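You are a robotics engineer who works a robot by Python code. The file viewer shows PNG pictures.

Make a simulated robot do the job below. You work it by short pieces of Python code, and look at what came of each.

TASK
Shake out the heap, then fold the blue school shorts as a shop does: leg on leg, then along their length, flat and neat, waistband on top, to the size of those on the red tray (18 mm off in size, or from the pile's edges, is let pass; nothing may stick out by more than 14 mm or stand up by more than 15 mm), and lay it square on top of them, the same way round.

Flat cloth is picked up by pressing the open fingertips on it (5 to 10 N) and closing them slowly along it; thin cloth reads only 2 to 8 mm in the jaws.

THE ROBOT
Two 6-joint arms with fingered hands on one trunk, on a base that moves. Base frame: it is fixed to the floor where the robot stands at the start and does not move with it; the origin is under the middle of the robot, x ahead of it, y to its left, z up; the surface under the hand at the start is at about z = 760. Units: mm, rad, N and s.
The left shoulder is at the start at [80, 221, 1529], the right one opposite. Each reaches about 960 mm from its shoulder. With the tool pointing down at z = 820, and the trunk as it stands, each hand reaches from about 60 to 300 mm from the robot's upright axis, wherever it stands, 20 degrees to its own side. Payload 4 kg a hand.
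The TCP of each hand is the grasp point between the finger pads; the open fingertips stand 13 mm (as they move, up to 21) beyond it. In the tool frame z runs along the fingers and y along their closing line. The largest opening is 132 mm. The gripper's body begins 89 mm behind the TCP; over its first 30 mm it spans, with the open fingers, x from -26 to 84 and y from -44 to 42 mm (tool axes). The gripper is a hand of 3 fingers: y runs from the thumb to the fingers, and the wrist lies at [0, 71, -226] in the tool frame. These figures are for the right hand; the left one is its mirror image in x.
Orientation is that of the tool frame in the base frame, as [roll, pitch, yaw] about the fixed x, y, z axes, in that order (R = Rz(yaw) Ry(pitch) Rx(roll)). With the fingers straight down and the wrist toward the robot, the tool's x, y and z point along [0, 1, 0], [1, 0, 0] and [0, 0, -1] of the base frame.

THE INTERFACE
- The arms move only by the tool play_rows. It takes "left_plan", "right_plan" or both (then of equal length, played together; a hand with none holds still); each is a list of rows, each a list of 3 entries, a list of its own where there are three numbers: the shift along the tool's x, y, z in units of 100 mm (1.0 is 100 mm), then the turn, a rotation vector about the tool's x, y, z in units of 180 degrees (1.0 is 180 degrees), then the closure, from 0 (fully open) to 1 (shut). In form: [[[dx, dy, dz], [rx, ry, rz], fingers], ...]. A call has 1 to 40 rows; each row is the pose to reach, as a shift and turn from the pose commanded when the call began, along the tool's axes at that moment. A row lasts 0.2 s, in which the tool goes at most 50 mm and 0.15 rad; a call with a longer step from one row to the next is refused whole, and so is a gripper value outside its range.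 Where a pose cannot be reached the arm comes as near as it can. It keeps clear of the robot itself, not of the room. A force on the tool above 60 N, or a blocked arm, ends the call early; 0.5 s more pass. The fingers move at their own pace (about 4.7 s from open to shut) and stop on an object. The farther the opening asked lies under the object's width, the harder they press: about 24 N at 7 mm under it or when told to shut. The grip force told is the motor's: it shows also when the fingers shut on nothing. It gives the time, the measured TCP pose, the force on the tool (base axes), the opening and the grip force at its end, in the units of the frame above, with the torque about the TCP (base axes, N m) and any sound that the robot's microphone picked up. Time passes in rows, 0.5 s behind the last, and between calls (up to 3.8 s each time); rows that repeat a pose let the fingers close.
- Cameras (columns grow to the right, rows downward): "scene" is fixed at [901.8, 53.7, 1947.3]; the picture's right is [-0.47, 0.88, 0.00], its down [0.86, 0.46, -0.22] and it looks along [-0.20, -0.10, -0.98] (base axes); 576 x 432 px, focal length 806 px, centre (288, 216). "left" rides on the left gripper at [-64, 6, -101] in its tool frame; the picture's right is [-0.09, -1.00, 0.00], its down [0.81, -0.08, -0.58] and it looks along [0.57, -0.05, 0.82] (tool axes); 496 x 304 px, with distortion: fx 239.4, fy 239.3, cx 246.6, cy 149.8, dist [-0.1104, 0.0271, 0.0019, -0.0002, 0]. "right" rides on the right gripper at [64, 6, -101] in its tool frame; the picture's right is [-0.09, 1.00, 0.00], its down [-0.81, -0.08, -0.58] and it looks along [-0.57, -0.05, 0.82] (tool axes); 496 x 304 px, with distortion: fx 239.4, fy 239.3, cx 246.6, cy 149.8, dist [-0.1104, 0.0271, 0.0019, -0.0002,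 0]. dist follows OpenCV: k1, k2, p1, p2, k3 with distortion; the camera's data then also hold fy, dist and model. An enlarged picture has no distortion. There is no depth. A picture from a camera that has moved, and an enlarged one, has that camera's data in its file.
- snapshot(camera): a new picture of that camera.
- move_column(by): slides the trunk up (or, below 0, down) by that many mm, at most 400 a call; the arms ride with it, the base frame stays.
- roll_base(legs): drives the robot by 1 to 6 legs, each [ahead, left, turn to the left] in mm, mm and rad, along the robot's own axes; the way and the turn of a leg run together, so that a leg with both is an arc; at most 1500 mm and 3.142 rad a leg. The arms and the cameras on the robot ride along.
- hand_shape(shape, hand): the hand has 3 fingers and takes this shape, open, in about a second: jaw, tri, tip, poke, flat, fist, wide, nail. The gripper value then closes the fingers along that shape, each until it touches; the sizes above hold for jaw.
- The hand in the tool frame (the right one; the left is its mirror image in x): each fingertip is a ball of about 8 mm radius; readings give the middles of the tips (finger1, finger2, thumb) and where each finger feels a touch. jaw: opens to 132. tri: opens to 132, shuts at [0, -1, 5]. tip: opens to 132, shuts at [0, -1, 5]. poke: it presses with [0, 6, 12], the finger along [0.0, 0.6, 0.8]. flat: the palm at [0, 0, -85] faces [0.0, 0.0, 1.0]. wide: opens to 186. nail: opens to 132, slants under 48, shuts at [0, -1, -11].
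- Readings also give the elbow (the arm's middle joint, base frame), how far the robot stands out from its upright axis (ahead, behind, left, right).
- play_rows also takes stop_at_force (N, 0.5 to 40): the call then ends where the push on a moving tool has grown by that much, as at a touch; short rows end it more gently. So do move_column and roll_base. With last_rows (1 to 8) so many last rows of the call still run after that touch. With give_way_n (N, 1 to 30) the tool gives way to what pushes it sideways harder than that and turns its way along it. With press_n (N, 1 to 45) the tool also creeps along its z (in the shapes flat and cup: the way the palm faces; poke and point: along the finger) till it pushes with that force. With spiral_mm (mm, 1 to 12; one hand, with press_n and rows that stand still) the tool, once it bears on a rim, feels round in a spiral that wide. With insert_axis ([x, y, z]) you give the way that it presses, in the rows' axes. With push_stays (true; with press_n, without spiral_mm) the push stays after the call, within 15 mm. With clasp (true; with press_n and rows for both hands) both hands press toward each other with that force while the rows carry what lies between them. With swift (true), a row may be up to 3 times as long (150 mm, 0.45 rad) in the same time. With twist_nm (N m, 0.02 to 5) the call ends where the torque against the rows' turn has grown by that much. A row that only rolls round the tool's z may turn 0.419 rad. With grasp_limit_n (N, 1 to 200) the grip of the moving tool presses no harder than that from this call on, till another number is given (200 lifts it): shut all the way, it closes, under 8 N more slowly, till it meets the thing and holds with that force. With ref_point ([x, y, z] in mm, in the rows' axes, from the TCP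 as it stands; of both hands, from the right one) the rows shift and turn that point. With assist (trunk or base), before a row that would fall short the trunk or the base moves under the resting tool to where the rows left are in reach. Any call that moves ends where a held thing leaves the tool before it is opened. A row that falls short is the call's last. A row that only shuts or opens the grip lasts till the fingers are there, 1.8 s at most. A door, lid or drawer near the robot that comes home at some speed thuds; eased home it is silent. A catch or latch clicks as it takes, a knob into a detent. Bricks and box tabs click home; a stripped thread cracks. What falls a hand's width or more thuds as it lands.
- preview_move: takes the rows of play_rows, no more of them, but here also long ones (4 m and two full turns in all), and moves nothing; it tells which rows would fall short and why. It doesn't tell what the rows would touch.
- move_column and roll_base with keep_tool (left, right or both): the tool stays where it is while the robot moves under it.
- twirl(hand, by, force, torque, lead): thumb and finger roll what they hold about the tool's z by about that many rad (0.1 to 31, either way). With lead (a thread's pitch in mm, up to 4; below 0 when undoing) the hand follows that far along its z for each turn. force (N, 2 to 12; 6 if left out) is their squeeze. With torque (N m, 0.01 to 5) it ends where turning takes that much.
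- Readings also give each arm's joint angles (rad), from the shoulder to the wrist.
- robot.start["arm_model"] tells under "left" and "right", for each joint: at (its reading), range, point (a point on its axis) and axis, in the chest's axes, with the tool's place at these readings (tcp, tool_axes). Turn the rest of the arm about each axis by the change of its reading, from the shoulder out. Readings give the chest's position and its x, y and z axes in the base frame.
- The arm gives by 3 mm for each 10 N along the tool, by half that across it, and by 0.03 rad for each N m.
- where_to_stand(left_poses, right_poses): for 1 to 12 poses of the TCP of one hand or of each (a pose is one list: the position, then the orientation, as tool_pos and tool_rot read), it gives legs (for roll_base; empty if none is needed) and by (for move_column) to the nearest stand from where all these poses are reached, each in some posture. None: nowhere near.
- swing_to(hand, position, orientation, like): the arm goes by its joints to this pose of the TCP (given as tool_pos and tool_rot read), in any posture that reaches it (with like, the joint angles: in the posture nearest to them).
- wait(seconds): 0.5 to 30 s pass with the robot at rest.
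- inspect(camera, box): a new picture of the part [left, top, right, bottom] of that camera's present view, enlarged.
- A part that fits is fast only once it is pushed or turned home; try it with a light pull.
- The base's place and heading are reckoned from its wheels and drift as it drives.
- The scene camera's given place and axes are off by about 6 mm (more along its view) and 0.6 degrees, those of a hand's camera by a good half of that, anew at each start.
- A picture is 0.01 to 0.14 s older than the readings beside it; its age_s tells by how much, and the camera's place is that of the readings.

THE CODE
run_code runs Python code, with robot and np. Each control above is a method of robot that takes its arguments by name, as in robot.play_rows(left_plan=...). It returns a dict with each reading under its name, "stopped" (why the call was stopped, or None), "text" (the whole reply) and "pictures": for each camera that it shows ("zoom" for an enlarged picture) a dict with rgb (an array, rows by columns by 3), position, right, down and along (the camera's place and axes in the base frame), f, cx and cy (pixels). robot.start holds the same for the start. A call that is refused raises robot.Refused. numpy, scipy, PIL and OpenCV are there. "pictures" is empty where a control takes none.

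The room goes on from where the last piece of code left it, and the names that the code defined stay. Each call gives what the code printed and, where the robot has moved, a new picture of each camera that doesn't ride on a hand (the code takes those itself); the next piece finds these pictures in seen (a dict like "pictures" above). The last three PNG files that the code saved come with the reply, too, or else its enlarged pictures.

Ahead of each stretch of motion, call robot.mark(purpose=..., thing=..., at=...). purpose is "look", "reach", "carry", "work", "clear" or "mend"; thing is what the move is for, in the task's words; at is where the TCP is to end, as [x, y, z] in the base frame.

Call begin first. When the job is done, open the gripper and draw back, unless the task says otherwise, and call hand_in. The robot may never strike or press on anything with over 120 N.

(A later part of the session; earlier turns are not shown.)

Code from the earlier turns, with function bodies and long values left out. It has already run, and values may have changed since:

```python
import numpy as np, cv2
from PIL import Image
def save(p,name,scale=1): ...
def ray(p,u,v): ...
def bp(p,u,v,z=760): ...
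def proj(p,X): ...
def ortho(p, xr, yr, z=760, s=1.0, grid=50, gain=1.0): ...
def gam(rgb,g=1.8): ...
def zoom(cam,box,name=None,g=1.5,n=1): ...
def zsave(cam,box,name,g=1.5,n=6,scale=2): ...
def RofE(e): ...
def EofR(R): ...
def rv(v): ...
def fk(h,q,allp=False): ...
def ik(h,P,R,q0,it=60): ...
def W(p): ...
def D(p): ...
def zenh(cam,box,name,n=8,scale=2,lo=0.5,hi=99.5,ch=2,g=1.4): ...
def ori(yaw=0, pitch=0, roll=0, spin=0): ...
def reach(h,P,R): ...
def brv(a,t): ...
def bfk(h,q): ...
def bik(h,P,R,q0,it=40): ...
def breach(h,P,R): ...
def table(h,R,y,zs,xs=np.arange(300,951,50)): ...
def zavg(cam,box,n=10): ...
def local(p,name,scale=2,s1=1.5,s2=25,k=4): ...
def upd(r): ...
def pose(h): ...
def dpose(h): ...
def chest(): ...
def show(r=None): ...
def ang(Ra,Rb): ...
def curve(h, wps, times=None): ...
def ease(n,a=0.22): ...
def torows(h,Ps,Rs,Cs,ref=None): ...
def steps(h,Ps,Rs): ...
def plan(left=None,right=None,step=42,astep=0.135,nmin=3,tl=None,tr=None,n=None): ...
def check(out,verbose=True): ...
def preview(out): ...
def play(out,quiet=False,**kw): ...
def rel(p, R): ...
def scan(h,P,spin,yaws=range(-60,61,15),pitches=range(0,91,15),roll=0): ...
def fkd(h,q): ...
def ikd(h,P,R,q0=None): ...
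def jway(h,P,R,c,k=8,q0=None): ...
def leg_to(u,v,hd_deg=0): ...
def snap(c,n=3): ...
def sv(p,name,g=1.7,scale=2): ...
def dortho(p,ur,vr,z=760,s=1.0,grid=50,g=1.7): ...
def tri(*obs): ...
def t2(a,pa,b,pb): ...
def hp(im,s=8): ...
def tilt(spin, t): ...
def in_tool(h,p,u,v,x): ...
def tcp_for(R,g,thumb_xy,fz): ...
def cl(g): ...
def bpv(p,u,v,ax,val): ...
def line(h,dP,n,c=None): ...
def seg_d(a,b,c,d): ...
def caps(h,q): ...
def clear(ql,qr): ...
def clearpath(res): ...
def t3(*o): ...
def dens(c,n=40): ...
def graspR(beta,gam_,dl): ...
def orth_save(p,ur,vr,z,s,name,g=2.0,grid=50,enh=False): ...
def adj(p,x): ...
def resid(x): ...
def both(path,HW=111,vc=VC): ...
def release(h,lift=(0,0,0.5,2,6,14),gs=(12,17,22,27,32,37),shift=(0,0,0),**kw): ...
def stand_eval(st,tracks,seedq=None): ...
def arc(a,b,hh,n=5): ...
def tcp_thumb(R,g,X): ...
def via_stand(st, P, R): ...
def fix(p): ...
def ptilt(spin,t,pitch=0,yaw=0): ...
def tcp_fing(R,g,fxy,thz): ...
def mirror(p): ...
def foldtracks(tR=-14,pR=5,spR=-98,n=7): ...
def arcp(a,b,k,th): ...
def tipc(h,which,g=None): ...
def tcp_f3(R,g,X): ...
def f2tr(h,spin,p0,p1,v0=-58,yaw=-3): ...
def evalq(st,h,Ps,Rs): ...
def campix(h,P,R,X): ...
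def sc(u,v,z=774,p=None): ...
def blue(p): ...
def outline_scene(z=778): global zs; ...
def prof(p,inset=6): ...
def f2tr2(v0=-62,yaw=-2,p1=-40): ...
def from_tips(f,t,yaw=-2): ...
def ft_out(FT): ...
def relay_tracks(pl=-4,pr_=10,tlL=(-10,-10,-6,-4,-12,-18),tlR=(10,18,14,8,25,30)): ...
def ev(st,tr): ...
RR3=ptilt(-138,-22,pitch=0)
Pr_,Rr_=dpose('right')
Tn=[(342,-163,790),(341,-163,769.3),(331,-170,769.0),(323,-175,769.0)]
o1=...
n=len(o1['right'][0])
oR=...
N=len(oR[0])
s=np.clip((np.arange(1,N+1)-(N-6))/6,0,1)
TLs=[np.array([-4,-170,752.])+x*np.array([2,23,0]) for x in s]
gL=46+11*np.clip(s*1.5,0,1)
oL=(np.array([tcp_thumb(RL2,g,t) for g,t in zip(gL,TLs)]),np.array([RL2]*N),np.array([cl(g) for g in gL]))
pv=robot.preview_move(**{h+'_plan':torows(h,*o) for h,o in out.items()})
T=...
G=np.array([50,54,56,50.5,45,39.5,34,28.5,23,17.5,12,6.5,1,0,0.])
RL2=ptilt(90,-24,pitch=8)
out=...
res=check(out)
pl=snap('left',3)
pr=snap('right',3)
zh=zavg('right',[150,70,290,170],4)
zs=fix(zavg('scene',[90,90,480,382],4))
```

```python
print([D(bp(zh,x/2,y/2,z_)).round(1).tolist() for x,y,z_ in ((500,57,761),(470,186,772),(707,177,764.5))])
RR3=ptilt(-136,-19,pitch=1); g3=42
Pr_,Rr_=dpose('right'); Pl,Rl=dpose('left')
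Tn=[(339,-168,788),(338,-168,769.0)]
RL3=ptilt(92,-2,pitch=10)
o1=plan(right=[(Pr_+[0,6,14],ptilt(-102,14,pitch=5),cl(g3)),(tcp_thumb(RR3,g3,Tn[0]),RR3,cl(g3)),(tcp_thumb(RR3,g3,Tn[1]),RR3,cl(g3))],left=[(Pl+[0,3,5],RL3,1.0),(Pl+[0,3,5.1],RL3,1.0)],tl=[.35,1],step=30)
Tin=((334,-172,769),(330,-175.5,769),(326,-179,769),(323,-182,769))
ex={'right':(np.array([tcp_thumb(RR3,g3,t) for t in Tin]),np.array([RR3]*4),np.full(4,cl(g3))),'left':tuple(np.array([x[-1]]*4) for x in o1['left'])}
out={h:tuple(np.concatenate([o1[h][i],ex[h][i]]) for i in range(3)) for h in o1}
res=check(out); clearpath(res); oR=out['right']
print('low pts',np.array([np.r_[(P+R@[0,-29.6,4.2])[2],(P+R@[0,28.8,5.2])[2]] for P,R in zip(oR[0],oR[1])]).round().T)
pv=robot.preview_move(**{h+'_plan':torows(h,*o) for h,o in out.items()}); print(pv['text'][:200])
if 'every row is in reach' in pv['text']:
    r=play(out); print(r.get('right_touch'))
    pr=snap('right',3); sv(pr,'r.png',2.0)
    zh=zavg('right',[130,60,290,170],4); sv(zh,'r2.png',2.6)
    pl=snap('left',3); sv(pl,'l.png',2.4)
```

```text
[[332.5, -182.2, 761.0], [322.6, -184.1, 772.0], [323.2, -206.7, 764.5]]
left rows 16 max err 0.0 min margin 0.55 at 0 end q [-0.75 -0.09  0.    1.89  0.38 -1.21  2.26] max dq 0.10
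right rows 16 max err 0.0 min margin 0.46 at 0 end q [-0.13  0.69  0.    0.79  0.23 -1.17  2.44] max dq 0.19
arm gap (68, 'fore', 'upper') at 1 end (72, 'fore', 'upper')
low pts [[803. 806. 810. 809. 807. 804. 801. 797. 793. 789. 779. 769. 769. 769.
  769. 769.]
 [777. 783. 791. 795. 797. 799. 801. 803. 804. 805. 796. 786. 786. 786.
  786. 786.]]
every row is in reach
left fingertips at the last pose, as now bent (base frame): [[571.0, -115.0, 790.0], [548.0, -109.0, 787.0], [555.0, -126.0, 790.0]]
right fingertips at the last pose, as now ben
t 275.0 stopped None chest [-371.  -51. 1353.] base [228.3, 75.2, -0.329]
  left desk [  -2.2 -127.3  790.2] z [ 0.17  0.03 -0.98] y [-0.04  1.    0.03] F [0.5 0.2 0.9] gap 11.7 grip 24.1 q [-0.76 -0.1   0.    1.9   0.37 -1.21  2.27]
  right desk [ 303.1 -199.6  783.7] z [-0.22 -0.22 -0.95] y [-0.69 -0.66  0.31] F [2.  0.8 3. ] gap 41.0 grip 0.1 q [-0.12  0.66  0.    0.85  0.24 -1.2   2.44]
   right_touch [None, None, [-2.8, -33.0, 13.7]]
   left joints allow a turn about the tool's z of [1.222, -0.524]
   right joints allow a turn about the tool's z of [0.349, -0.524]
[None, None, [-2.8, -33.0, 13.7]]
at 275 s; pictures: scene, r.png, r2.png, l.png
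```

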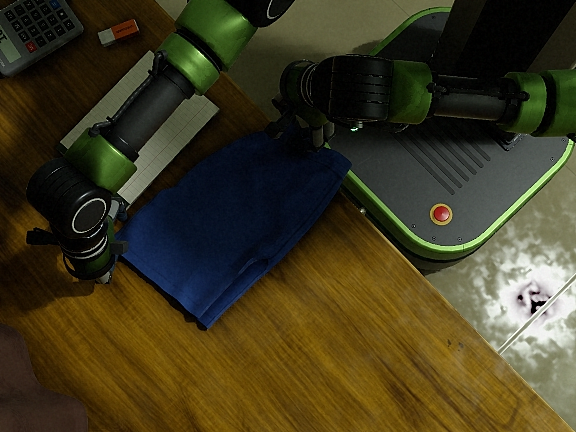

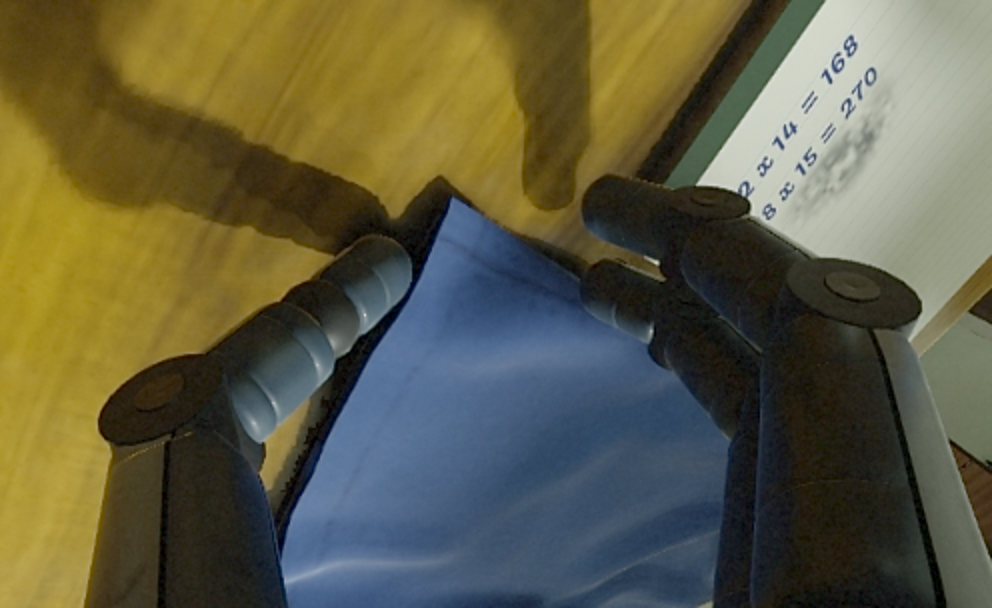

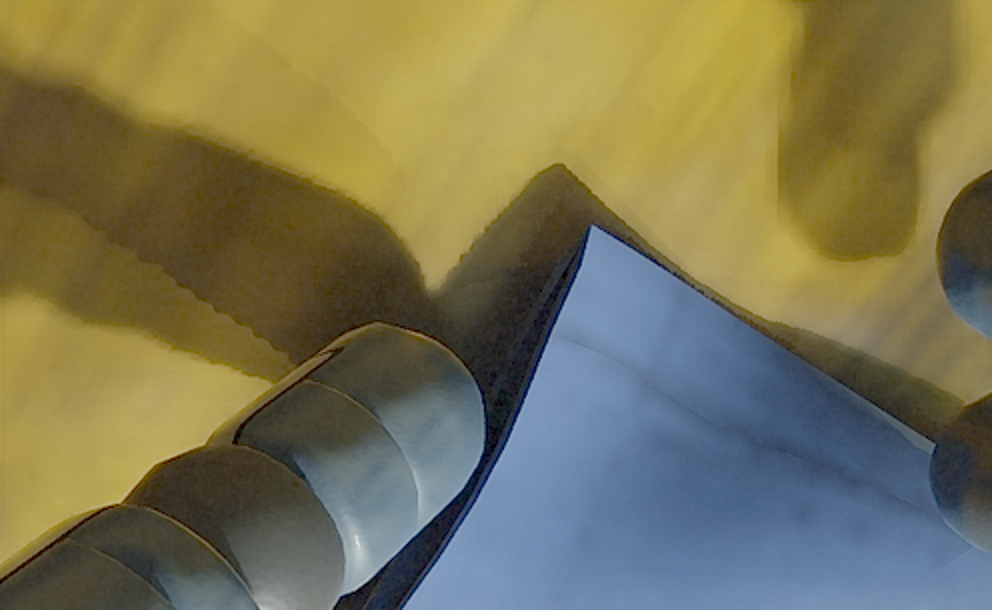

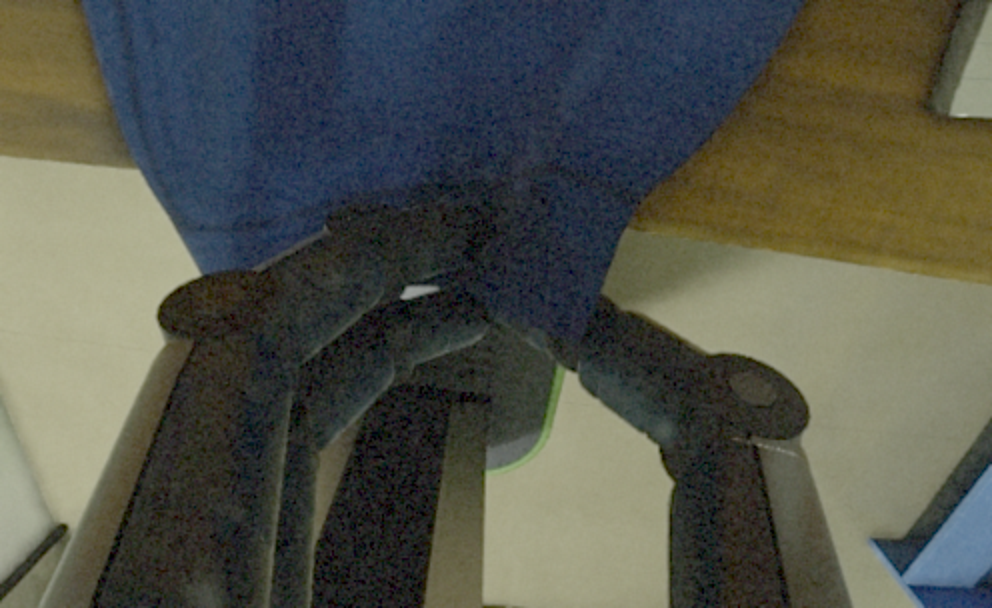

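```python
Tin=np.array(((321.5,-183,771),(319.5,-184,774),(317.5,-185,777.5),(315.5,-186,781),(314,-187,784)))
Rs_=[ptilt(-136,t,pitch=1) for t in (-19,-18,-17,-16,-15)]
r=play({'right':(np.array([tcp_thumb(R,g3,t) for R,t in zip(Rs_,Tin)]),np.array(Rs_),np.full(5,cl(g3)))})
pr=snap('right',3); sv(pr,'r.png',2.0)
zh=zavg('right',[130,60,290,170],4); sv(zh,'r2.png',2.6)
```

```text
t 276.3 stopped None chest [-371.  -51. 1353.] base [228.3, 75.2, -0.329]
  left desk [  -2.2 -127.5  790.2] z [ 0.17  0.03 -0.98] y [-0.04  1.    0.03] F [ 0.4 -0.3  0.7] gap 11.7 grip 23.9 q [-0.76 -0.1   0.    1.9   0.37 -1.21  2.27]
  right desk [ 293.9 -206.1  794.3] z [-0.17 -0.19 -0.97] y [-0.7  -0.67  0.25] F [ 1.2 -0.7 -0.6] gap 41.0 grip 0.1 q [-0.1   0.57  0.    1.04  0.27 -1.25  2.43]
   right joints allow a turn about the tool's z of [0.349, -0.873]
at 276 s; pictures: scene, r.png, r2.png
```

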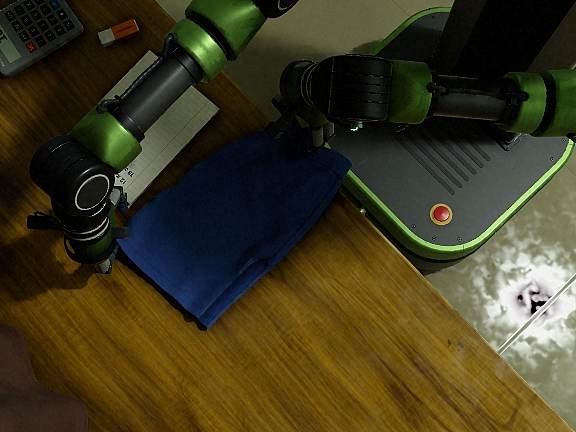

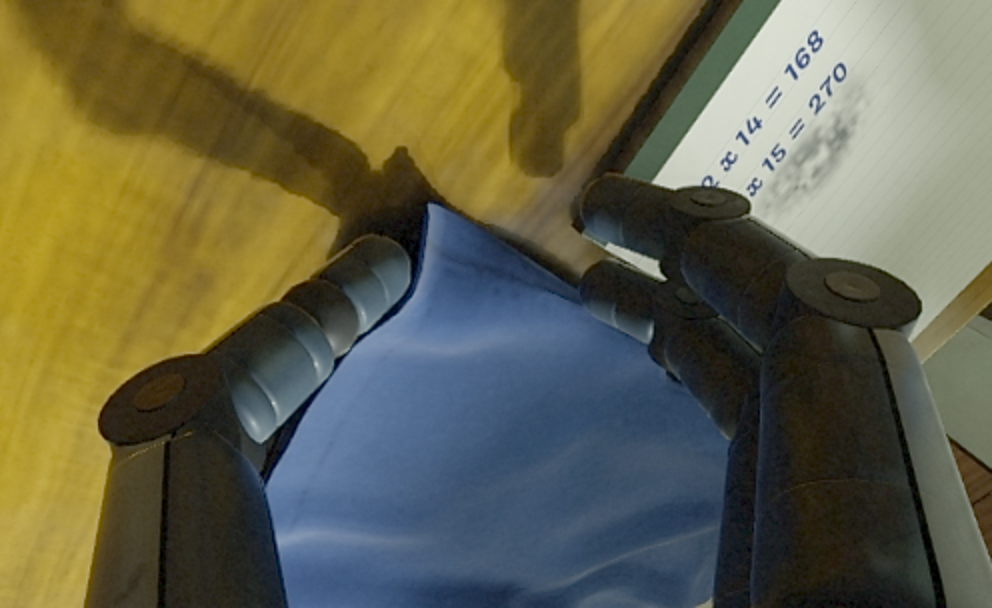

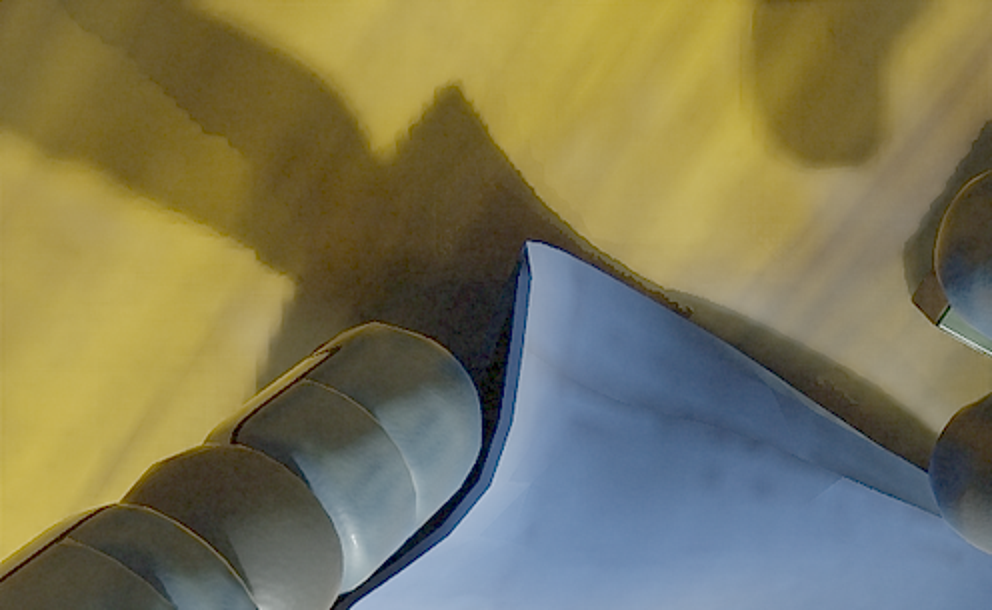

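```python
G=np.array([37,32,27,22,17,12,7,2,0,0.]); ts=[-9,-3,2,5,6,7,7,7,7,7]
Rs_=[ptilt(-136,t,pitch=1) for t in ts]; T=[np.array([314,-187,784])+np.array([-3,-2,-1])*min(1,(i+1)/6) for i in range(10)]
out={'right':(np.array([tcp_thumb(R,max(g,5),t) for R,g,t in zip(Rs_,G,T)]),np.array(Rs_),np.array([cl(g) for g in G]))}
res=check(out); clearpath(res)
r=play(out)
pr=snap('right',2); sv(pr,'r.png',2.2)
```

```text
right rows 10 max err 0.0 min margin 0.62 at 0 end q [-0.01  0.4   0.    1.21  0.62 -1.03  2.22] max dq 0.09
arm gap (69, 'wrist', 'fore') at 0 end (72, 'wrist', 'fore')
t 279.0 stopped None chest [-371.  -51. 1353.] base [228.3, 75.2, -0.329]
  left desk [  -2.2 -127.5  790.2] z [ 0.17  0.03 -0.98] y [-0.04  1.    0.03] F [ 0.3 -0.4  0.9] gap 11.7 grip 24.3 q [-0.76 -0.1   0.    1.9   0.37 -1.21  2.27]
  right desk [ 302.3 -197.5  785.1] z [ 0.1   0.08 -0.99] y [-0.71 -0.69 -0.13] F [ 0.4 -0.6 -0.2] gap 3.9 grip 24.3 q [-0.01  0.39  0.    1.24  0.62 -1.04  2.23]
   left_mean force [0.01, -0.34, 0.78]
   right_mean force [0.02, -1.33, -0.49]
   right joints allow a turn about the tool's z of [0.524, -1.92]
at 280 s; pictures: scene, r.png
```

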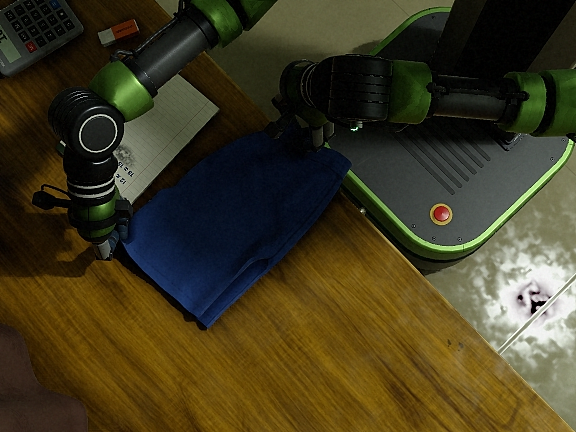

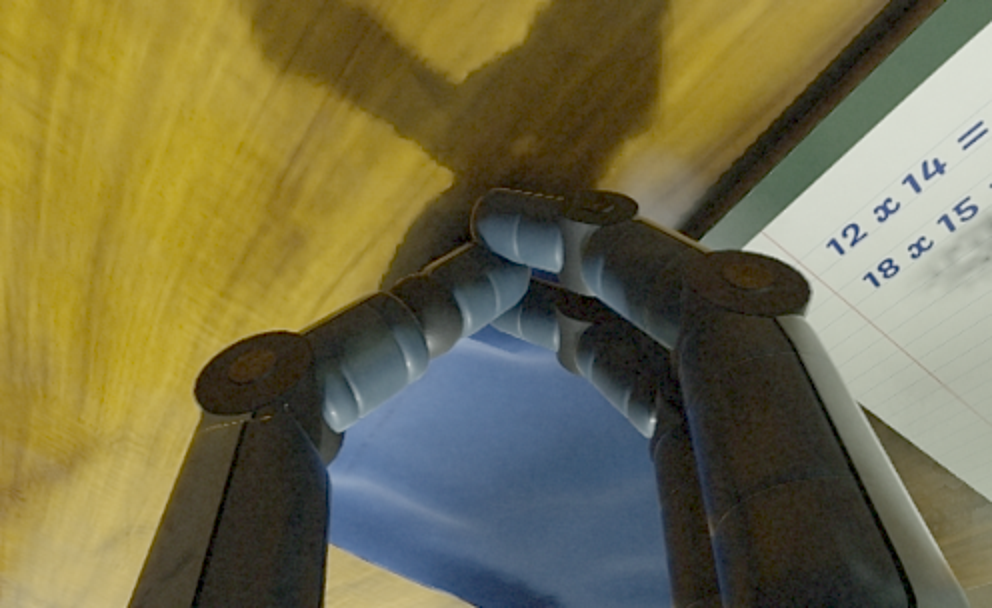

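```python
print(r['right_fingertips'],r['left_fingertips'])
Pl,Rl=dpose('left'); Pr_,Rr_=dpose('right')
out=plan(right=[(Pr_+[0,4,26],Rr_,1.0)],left=[(Pl+[0,4,18],Rl,1.0)],step=12)
r=play(out); print(r['right_fingertips'])
pr=snap('right',2); sv(pr,'r.png',2.2); pl=snap('left',2); sv(pl,'l.png',2.4)
z3=zavg('scene',[70,190,190,280],3); sv(z3,'s.png',2.6)
```

```text
[[12.2, 2.8, 1.9], [-12.1, 2.6, 2.9], [0.2, -1.5, -1.6]] [[-11.9, 8.5, 3.1], [12.0, 6.4, 2.6], [0.0, -5.9, -0.2]]
t 281.0 stopped None chest [-371.  -51. 1353.] base [228.3, 75.2, -0.329]
  left desk [  -1.7 -123.   807.9] z [ 0.17  0.03 -0.98] y [-0.04  1.    0.03] F [ 0.3 -0.1  0.3] gap 11.7 grip 24.1 q [-0.75 -0.1   0.    1.95  0.37 -1.26  2.28]
  right desk [ 302.1 -193.3  811.1] z [ 0.1   0.08 -0.99] y [-0.71 -0.69 -0.13] F [ 0.6 -0.3 -1.1] gap 2.3 grip 24.0 q [-0.02  0.39  0.    1.32  0.59 -1.1   2.29]
   left joints allow a turn about the tool's z of [1.047, -0.524]
   right joints allow a turn about the tool's z of [0.524, -5.411]
[[12.2, 2.8, 1.9], [-12.1, 2.6, 2.9], [0.2, -1.5, -1.6]]
at 281 s; pictures: scene, r.png, l.png, s.png
```

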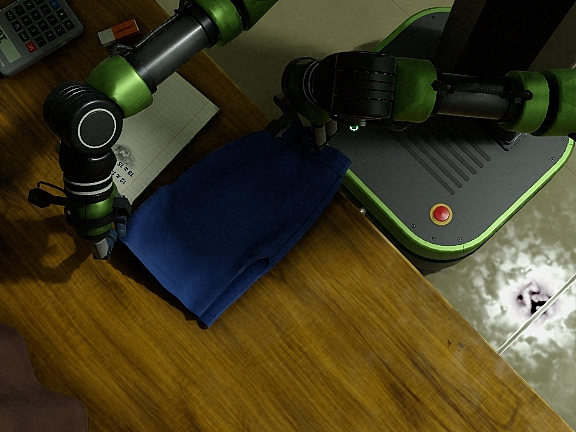

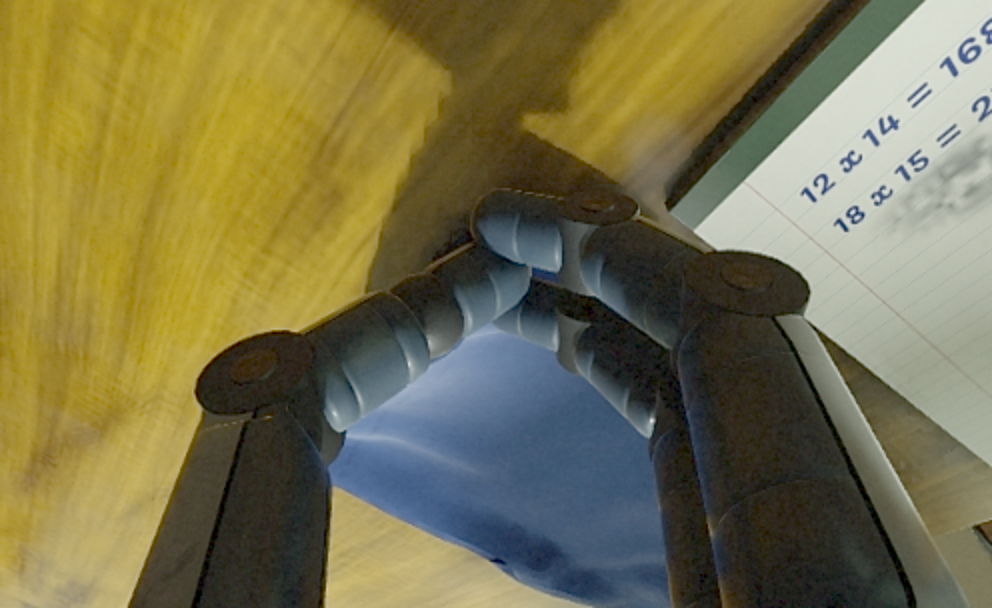

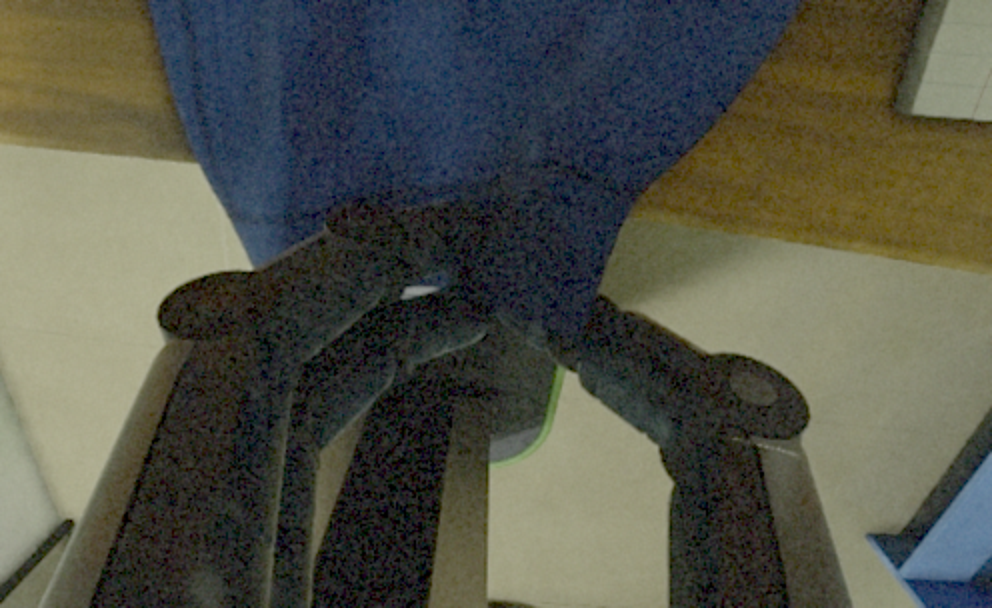

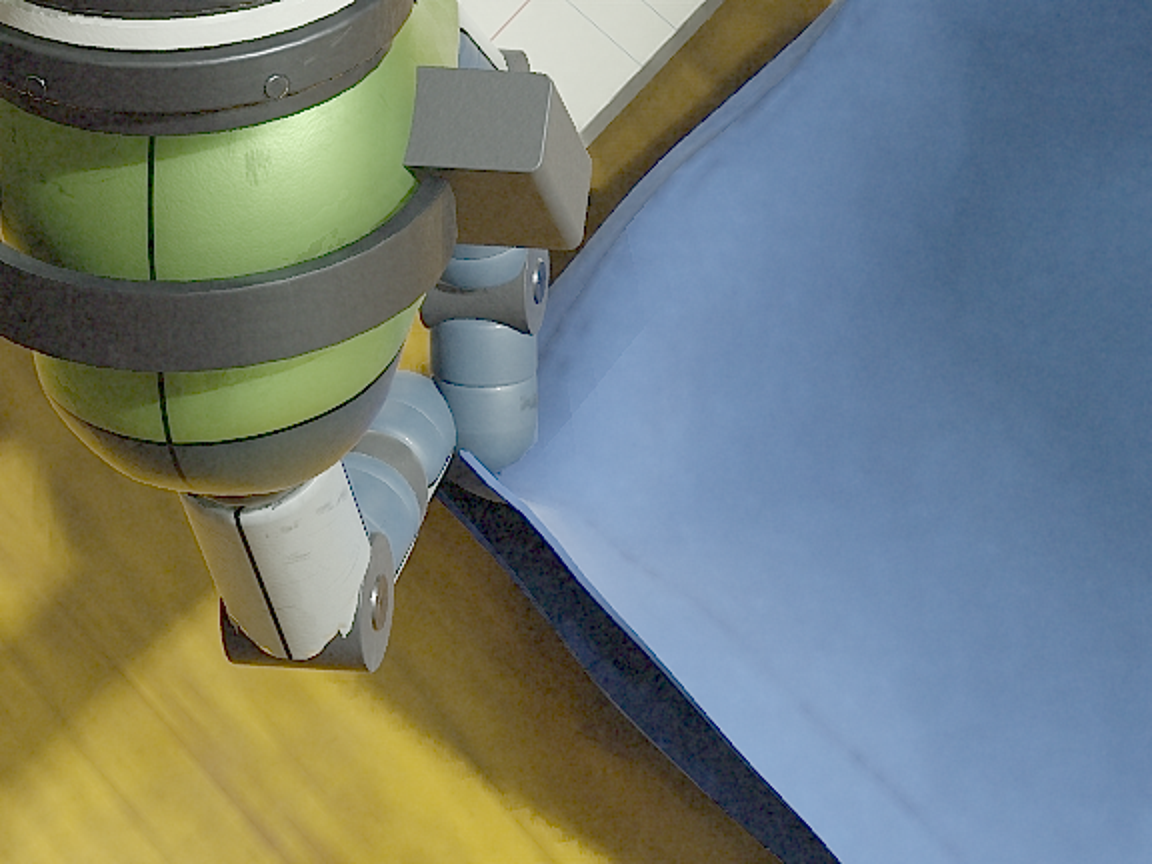

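```python
wl=[((-4,-95,840),ptilt(92,0,pitch=10),1.0),((-7,-55,862),ptilt(92,3,pitch=10),1.0),((-9,-10,868),ptilt(92,6,pitch=10),1.0)]
wr=[((297,-150,872),ptilt(-130,8,pitch=3),1.0),((291,-80,922),ptilt(-122,8,pitch=5),1.0),((287,8,938),ptilt(-114,8,pitch=7),1.0)]
out=plan(left=wl,right=wr,step=30,tl=[.33,.66,1],tr=[.33,.66,1])
res=check(out); clearpath(res)
pv=robot.preview_move(**{h+'_plan':torows(h,*o) for h,o in out.items()}); print(pv['text'][:200])
if 'every row is in reach' in pv['text']:
    robot.mark(purpose='mend',thing='blue shorts: lay the upper half again, corner on corner',at=W([300,-195,790]).tolist())
    r=play(out)
    zs=fix(zavg('scene',[90,90,480,382],4)); Image.fromarray(dortho(zs,(-70,350),(-260,80),766,2.4,20,2.4)).save('o.png')
    pr=snap('right',3); pl=snap('left',3); sv(pr,'r.png',2.0); sv(pl,'l.png',2.4)
```

```text
left rows 12 max err 0.0 min margin 0.31 at 11 end q [-0.34 -0.28  0.    2.25  0.69 -1.49  1.98] max dq 0.06
right rows 12 max err 0.0 min margin 0.67 at 6 end q [-0.35  0.52  0.    1.45  0.56 -1.27  2.32] max dq 0.05
arm gap (71, 'wrist', 'fore') at 0 end (95, 'palm', 'fore')
every row is in reach
left fingertips at the last pose, as now bent (base frame): [[603.0, -2.0, 867.0], [579.0, 3.0, 864.0], [586.0, -12.0, 870.0]]
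right fingertips at the last pose, as now bent (bas
t 284.9 stopped None chest [-371.  -50. 1353.] base [228.3, 75.2, -0.329]
  left desk [ -8.5  -9.7 868.6] z [ 0.18 -0.1  -0.98] y [-0.01  0.99 -0.1 ] F [-0.3  0.1  1.2] gap 11.3 grip 24.0 q [-0.35 -0.29  0.    2.27  0.67 -1.49  1.99]
  right desk [286.1   6.7 938.3] z [ 0.18  0.13 -0.98] y [-0.38 -0.9  -0.19] F [-0.  -0.5 -1.4] gap 2.3 grip 23.7 q [-0.34  0.5   0.    1.48  0.57 -1.28  2.32]
   left joints allow a turn about the tool's z of [0.698, -0.873]
   right joints allow a turn about the tool's z of [0.524, -1.396]
at 285 s; pictures: scene, o.png, r.png, l.png
```

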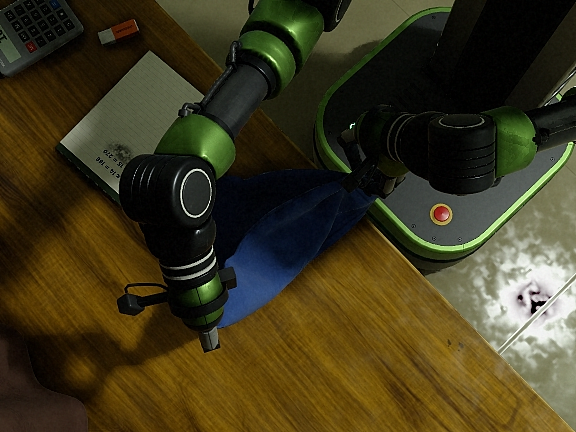

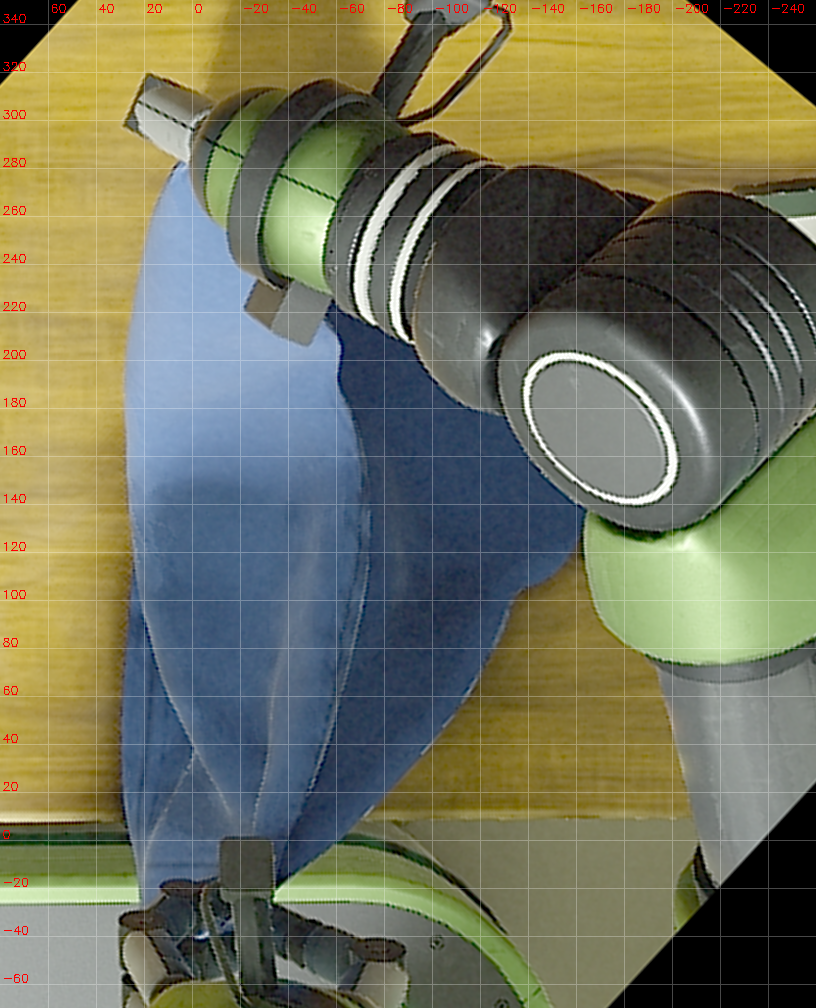

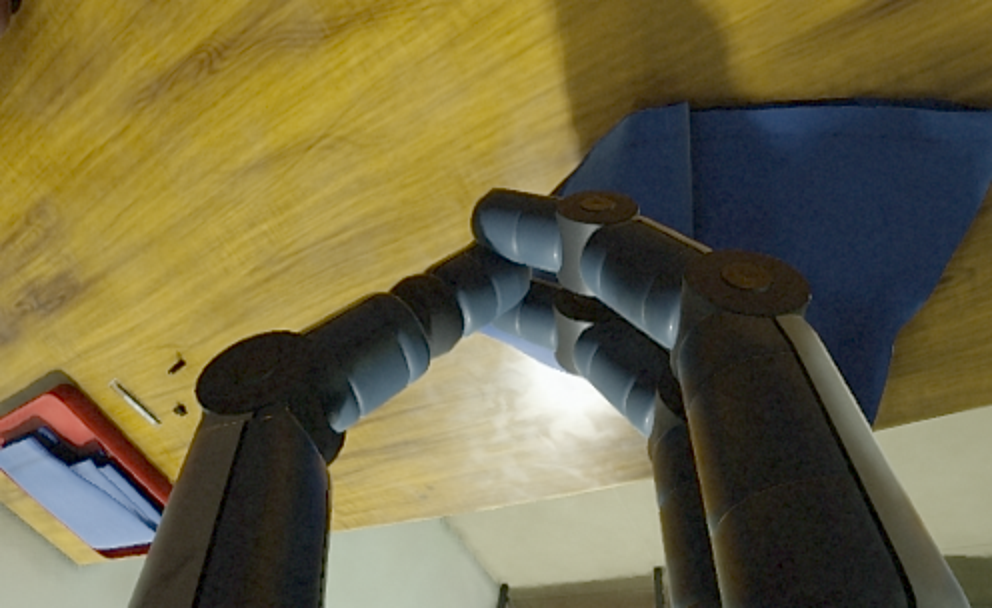

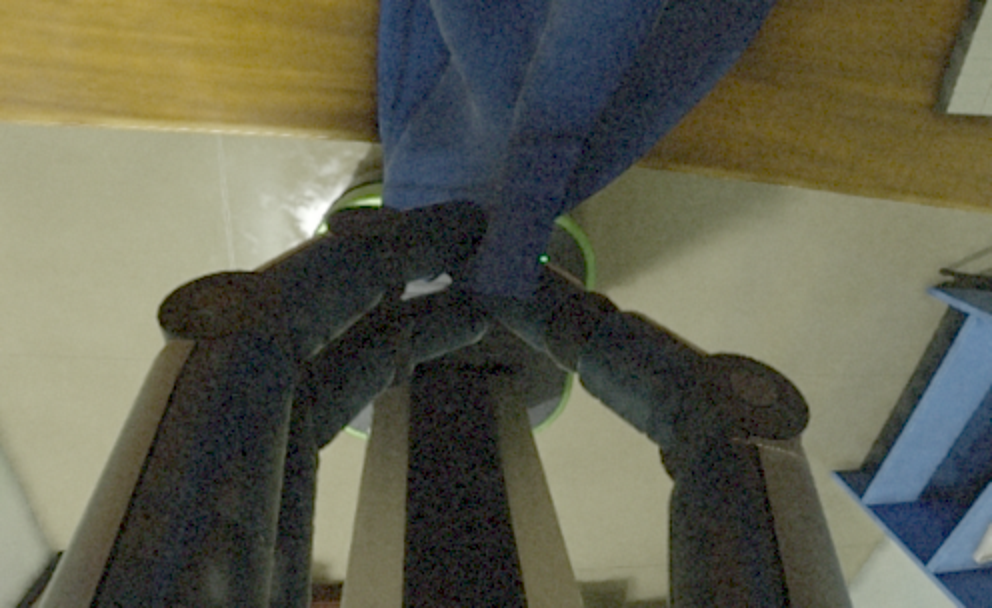

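```python
a=dortho(pr,(-40,360),(-300,80),764,1.9,20,2.4); b=dortho(pl,(-40,360),(-300,80),764,1.9,20,2.4)
Image.fromarray(np.hstack([a,b])).save('o.png')
zq=zavg('right',[280,20,496,152],4); sv(zq,'r.png',2.8)
zq2=zavg('left',[170,0,400,170],4); sv(zq2,'l.png',2.8)
```

```text
at 285 s; pictures: o.png, r.png, l.png
```

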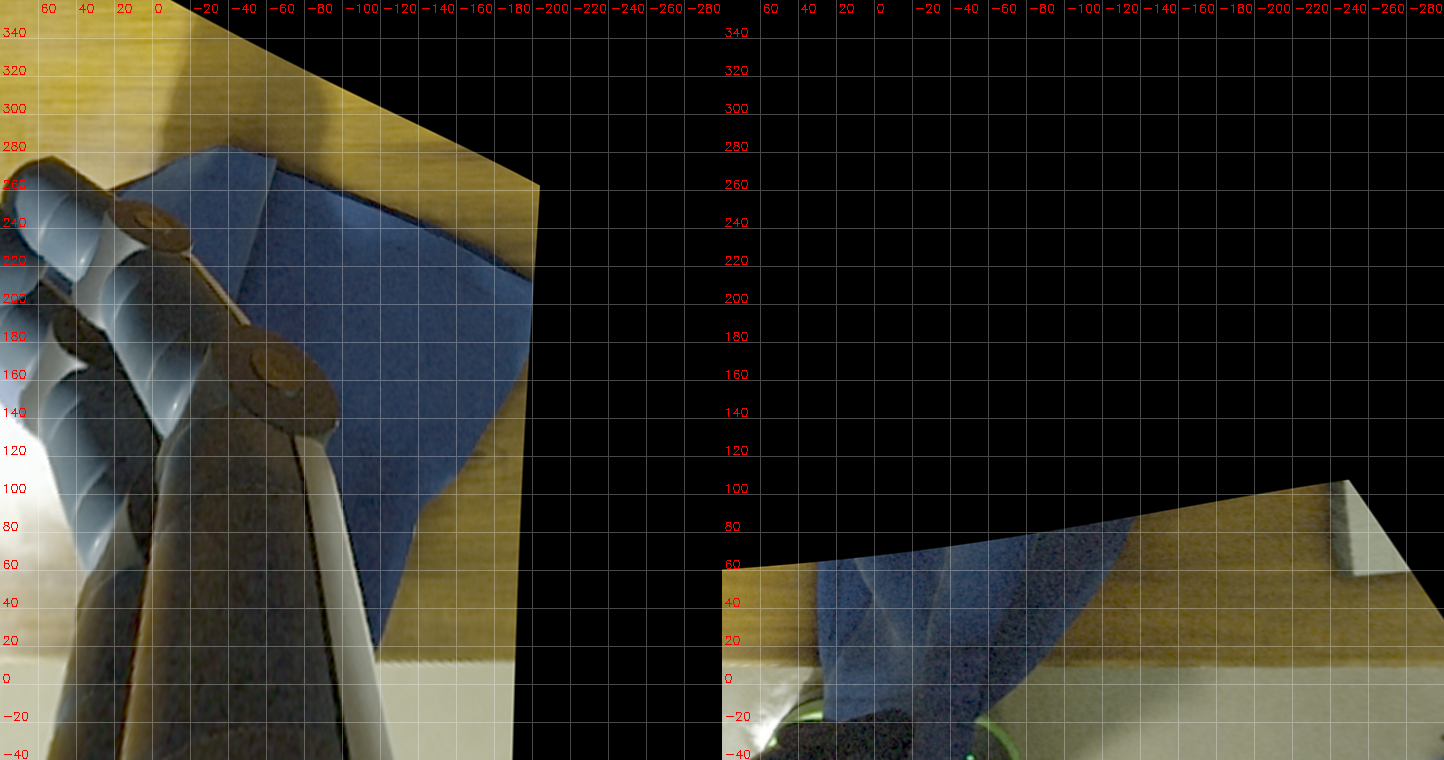

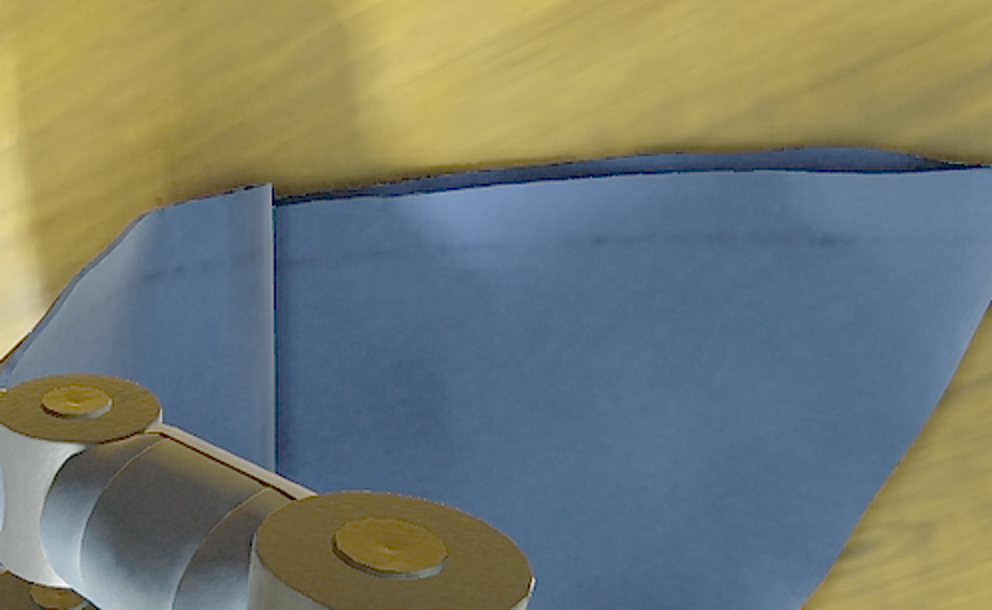

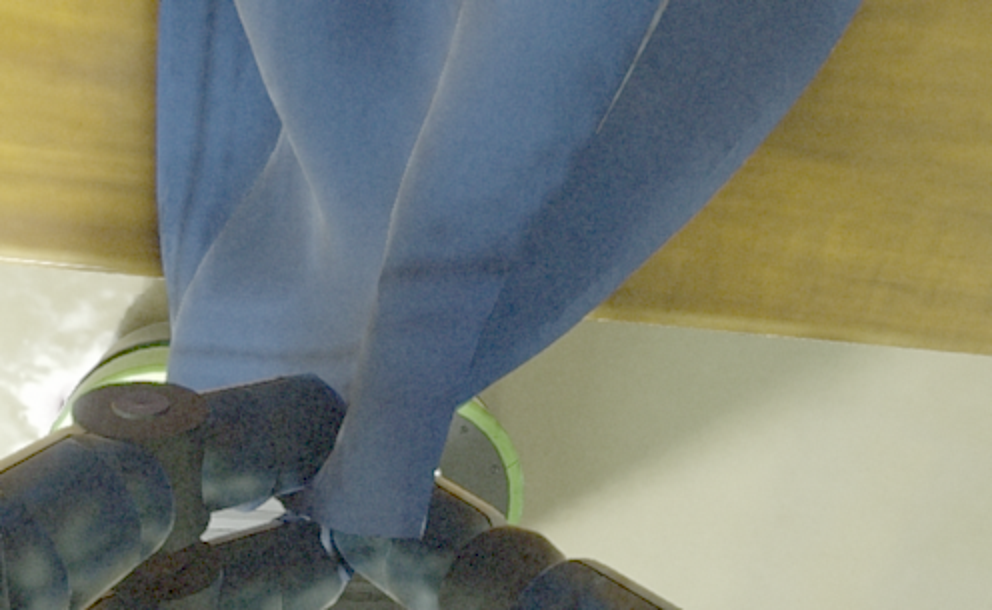

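```python
wr=[((262,-70,915),ptilt(-122,8,pitch=5),1.0),((232,-140,868),ptilt(-130,4,pitch=2),1.0),((214,-182,818),ptilt(-138,0,pitch=0),1.0)]
wl=[((-9,-14,866),ptilt(92,5,pitch=10),1.0),((-8,-20,862),ptilt(92,5,pitch=12),1.0),((-8,-24,860),ptilt(92,6,pitch=14),1.0)]
out=plan(left=wl,right=wr,step=30,tl=[.35,.7,1],tr=[.35,.7,1])
res=check(out); clearpath(res); print(np.linalg.norm(out['left'][0]-out['right'][0],axis=1).round())
pv=robot.preview_move(**{h+'_plan':torows(h,*o) for h,o in out.items()}); print(pv['text'][:200])
if 'every row is in reach' in pv['text']:
    robot.mark(purpose='mend',thing='lower leg of the blue shorts: draw it straight',at=W([312,-192,780]).tolist())
    r=play(out)
    pr=snap('right',3); sv(pr,'r.png',2.2)
    zs=fix(zavg('scene',[90,90,480,382],4)); Image.fromarray(np.hstack([dortho(zs,(-70,350),(-260,80),766,1.9,20,2.4),dortho(pr,(-70,350),(-260,80),764,1.9,20,2.4)])).save('o.png')
```

```text
left rows 12 max err 0.0 min margin 0.31 at 0 end q [-0.41 -0.31  0.    2.24  0.64 -1.37  1.97] max dq 0.02
right rows 12 max err 0.0 min margin 0.52 at 11 end q [-0.09  0.22  0.    1.6   0.42 -1.26  2.49] max dq 0.05
arm gap (96, 'palm', 'fore') at 0 end (133, 'th', 'fore')
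[302. 297. 291. 284. 279. 273. 270. 268. 270. 272. 275. 276.]
every row is in reach
left fingertips at the last pose, as now bent (base frame): [[598.0, -16.0, 859.0], [575.0, -11.0, 855.0], [582.0, -26.0, 861.0]]
right fingertips at the last pose, as now bent (
t 288.4 stopped None chest [-372.  -51. 1353.] base [228.3, 75.2, -0.329]
  left desk [ -9.  -24.3 860.3] z [ 0.24 -0.11 -0.96] y [-0.01  0.99 -0.11] F [-0.3  0.4  0.8] gap 11.3 grip 24.1 q [-0.42 -0.33  0.    2.26  0.64 -1.36  1.97]
  right desk [ 215.5 -183.5  819.2] z [ 0.   -0.01 -1.  ] y [-0.74 -0.67  0.  ] F [ 0.7 -0.2  0.4] gap 2.3 grip 23.6 q [-0.09  0.21  0.    1.62  0.41 -1.26  2.48]
   left joints allow a turn about the tool's z of [0.873, -0.698]
   right joints allow a turn about the tool's z of [0.349, -1.396]
at 288 s; pictures: scene, r.png, o.png
```

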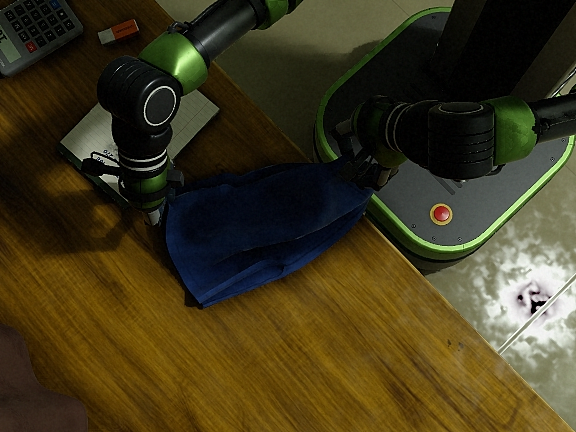

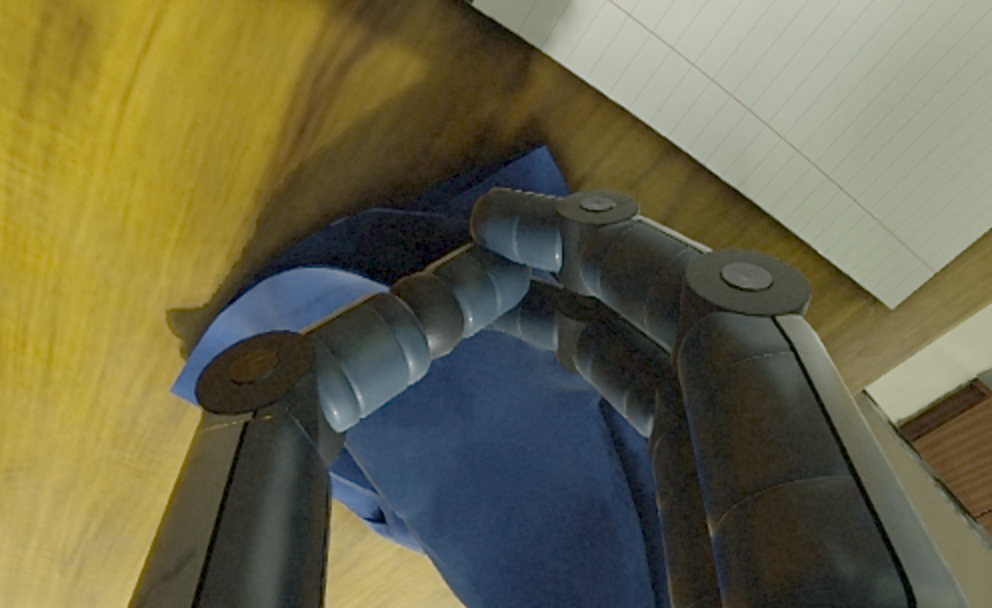

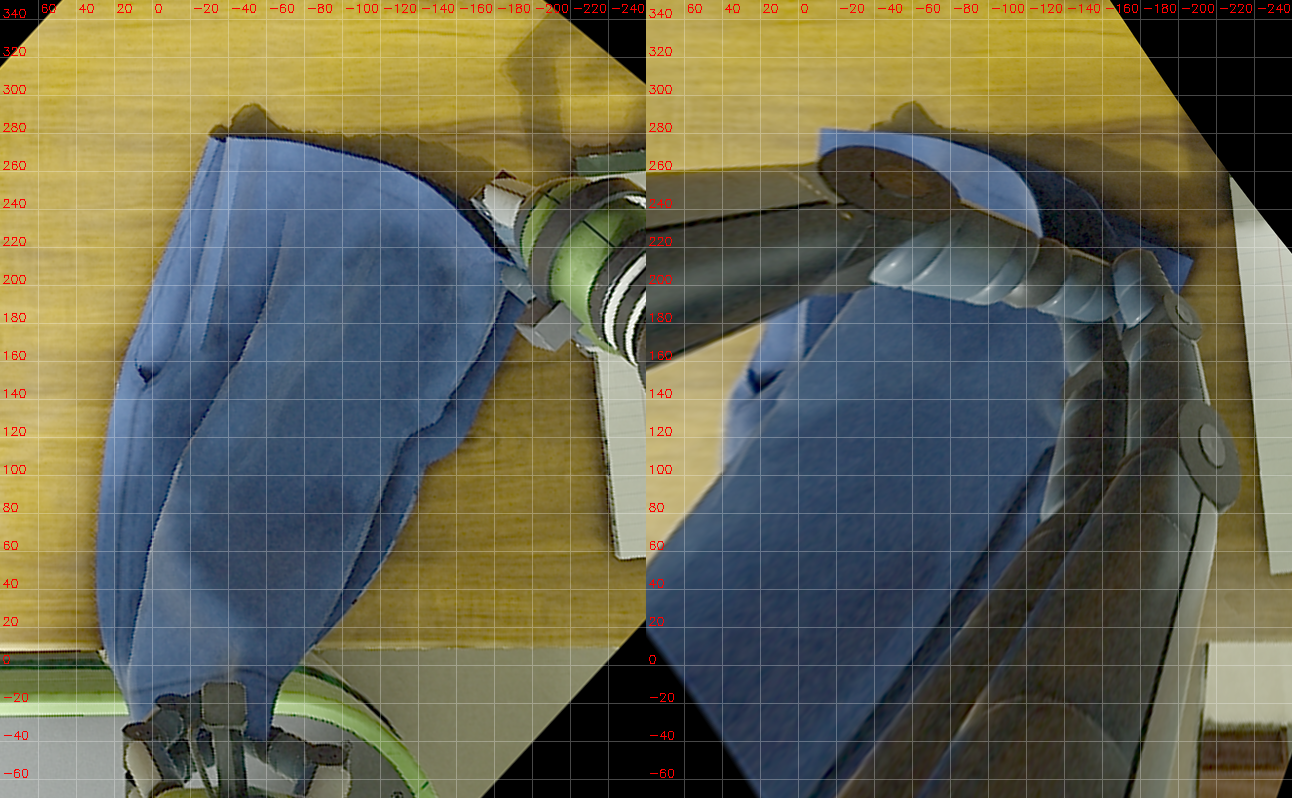

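```python
Rq=ptilt(-137,-4,pitch=0)
r=play(plan(right=[((206,-191,784),Rq,1.0)],step=16),quiet=True)
r=play({'right':line('right',[0,0,-14],4)},stop_at_force=4)
Pr_,Rr_=dpose('right'); zc=Pr_[2]-1.0; print(zc)
wr=[((245,-189,zc),Rq,1.0),((278,-187,zc),Rq,1.0),((301,-186,zc),Rq,1.0)]
wl=[((-4,-55,848),ptilt(92,4,pitch=13),1.0),((2,-95,825),ptilt(92,1,pitch=11),1.0),((6,-128,794),ptilt(92,-3,pitch=10),1.0)]
out=plan(left=wl,right=wr,step=16,tl=[.35,.68,1],tr=[.35,.68,1])
out['right'][0][:,2]=zc
res=check(out); clearpath(res); print(np.linalg.norm(out['left'][0]-out['right'][0],axis=1).round())
pv=robot.preview_move(**{h+'_plan':torows(h,*o) for h,o in out.items()}); print(pv['text'][:200])
if 'every row is in reach' in pv['text']:
    r=play(out)
    pr=snap('right',3); sv(pr,'r.png',2.2); pl=snap('left',3); sv(pl,'l.png',2.4)
    zs=fix(zavg('scene',[90,90,480,382],4)); Image.fromarray(dortho(zs,(-70,350),(-260,80),768,2.4,20,2.4)).save('o.png')
```

```text
t 291.1 stopped stopped in row 4 (right hand): the force on the tool changed by as much as was asked; the commanded pose now lies on the row's line, as far along as the tool got chest [-372.  -51. 1353.] base [228.3, 75.2, -0.329]
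  left desk [ -8.6 -24.3 860.3] z [ 0.24 -0.11 -0.96] y [-0.01  0.99 -0.11] F [-0.8  0.2  0.7] gap 11.3 grip 24.2 q [-0.42 -0.32  0.    2.26  0.64 -1.37  1.97]
  right desk [ 206.  -189.6  775.4] z [-0.05 -0.04 -1.  ] y [-0.73 -0.68  0.07] F [ 0.6 -0.5  2. ] gap 2.0 grip 24.3 q [-0.09  0.21  0.    1.5   0.4  -1.22  2.44]
   right joints allow a turn about the tool's z of [0.349, -1.571]
   stopped in row 4 (right hand) the force on the tool changed by as much as was asked; the commanded pose now lies on the row's line, as far along as the tool got
774.4
left rows 12 max err 0.0 min margin 0.33 at 0 end q [-0.74 -0.07  0.    1.87  0.36 -1.24  2.27] max dq 0.05
right rows 12 max err 0.0 min margin 0.56 at 0 end q [-0.08  0.52  0.    1.04  0.42 -1.08  2.37] max dq 0.05
arm gap (57, 'wrist', 'fore') at 11 end (57, 'wrist', 'fore')
[285. 287. 289. 291. 293. 294. 294. 296. 298. 300. 301. 301.]
every row is in reach
left fingertips at the last pose, as now bent (base frame): [[578.0, -118.0, 794.0], [555.0, -113.0, 791.0], [562.0, -129.0, 794.0]]
right fingertips at the last pose, as now ben
t 293.9 stopped None chest [-372.  -51. 1353.] base [228.3, 75.2, -0.329]
  left desk [   5.5 -128.4  794.5] z [ 0.17  0.05 -0.98] y [-0.05  1.    0.04] F [0.2 0.5 1.3] gap 11.3 grip 23.8 q [-0.75 -0.08  0.    1.88  0.36 -1.24  2.28]
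  right desk [ 300.6 -185.4  775. ] z [-0.05 -0.05 -1.  ] y [-0.72 -0.69  0.07] F [-0.8 -0.6  3.5] gap 1.6 grip 24.3 q [-0.09  0.5   0.    1.08  0.42 -1.1   2.37]
   left joints allow a turn about the tool's z of [1.222, -0.524]
   right joints allow a turn about the tool's z of [0.349, -1.047]
at 294 s; pictures: scene, r.png, l.png, o.png
```

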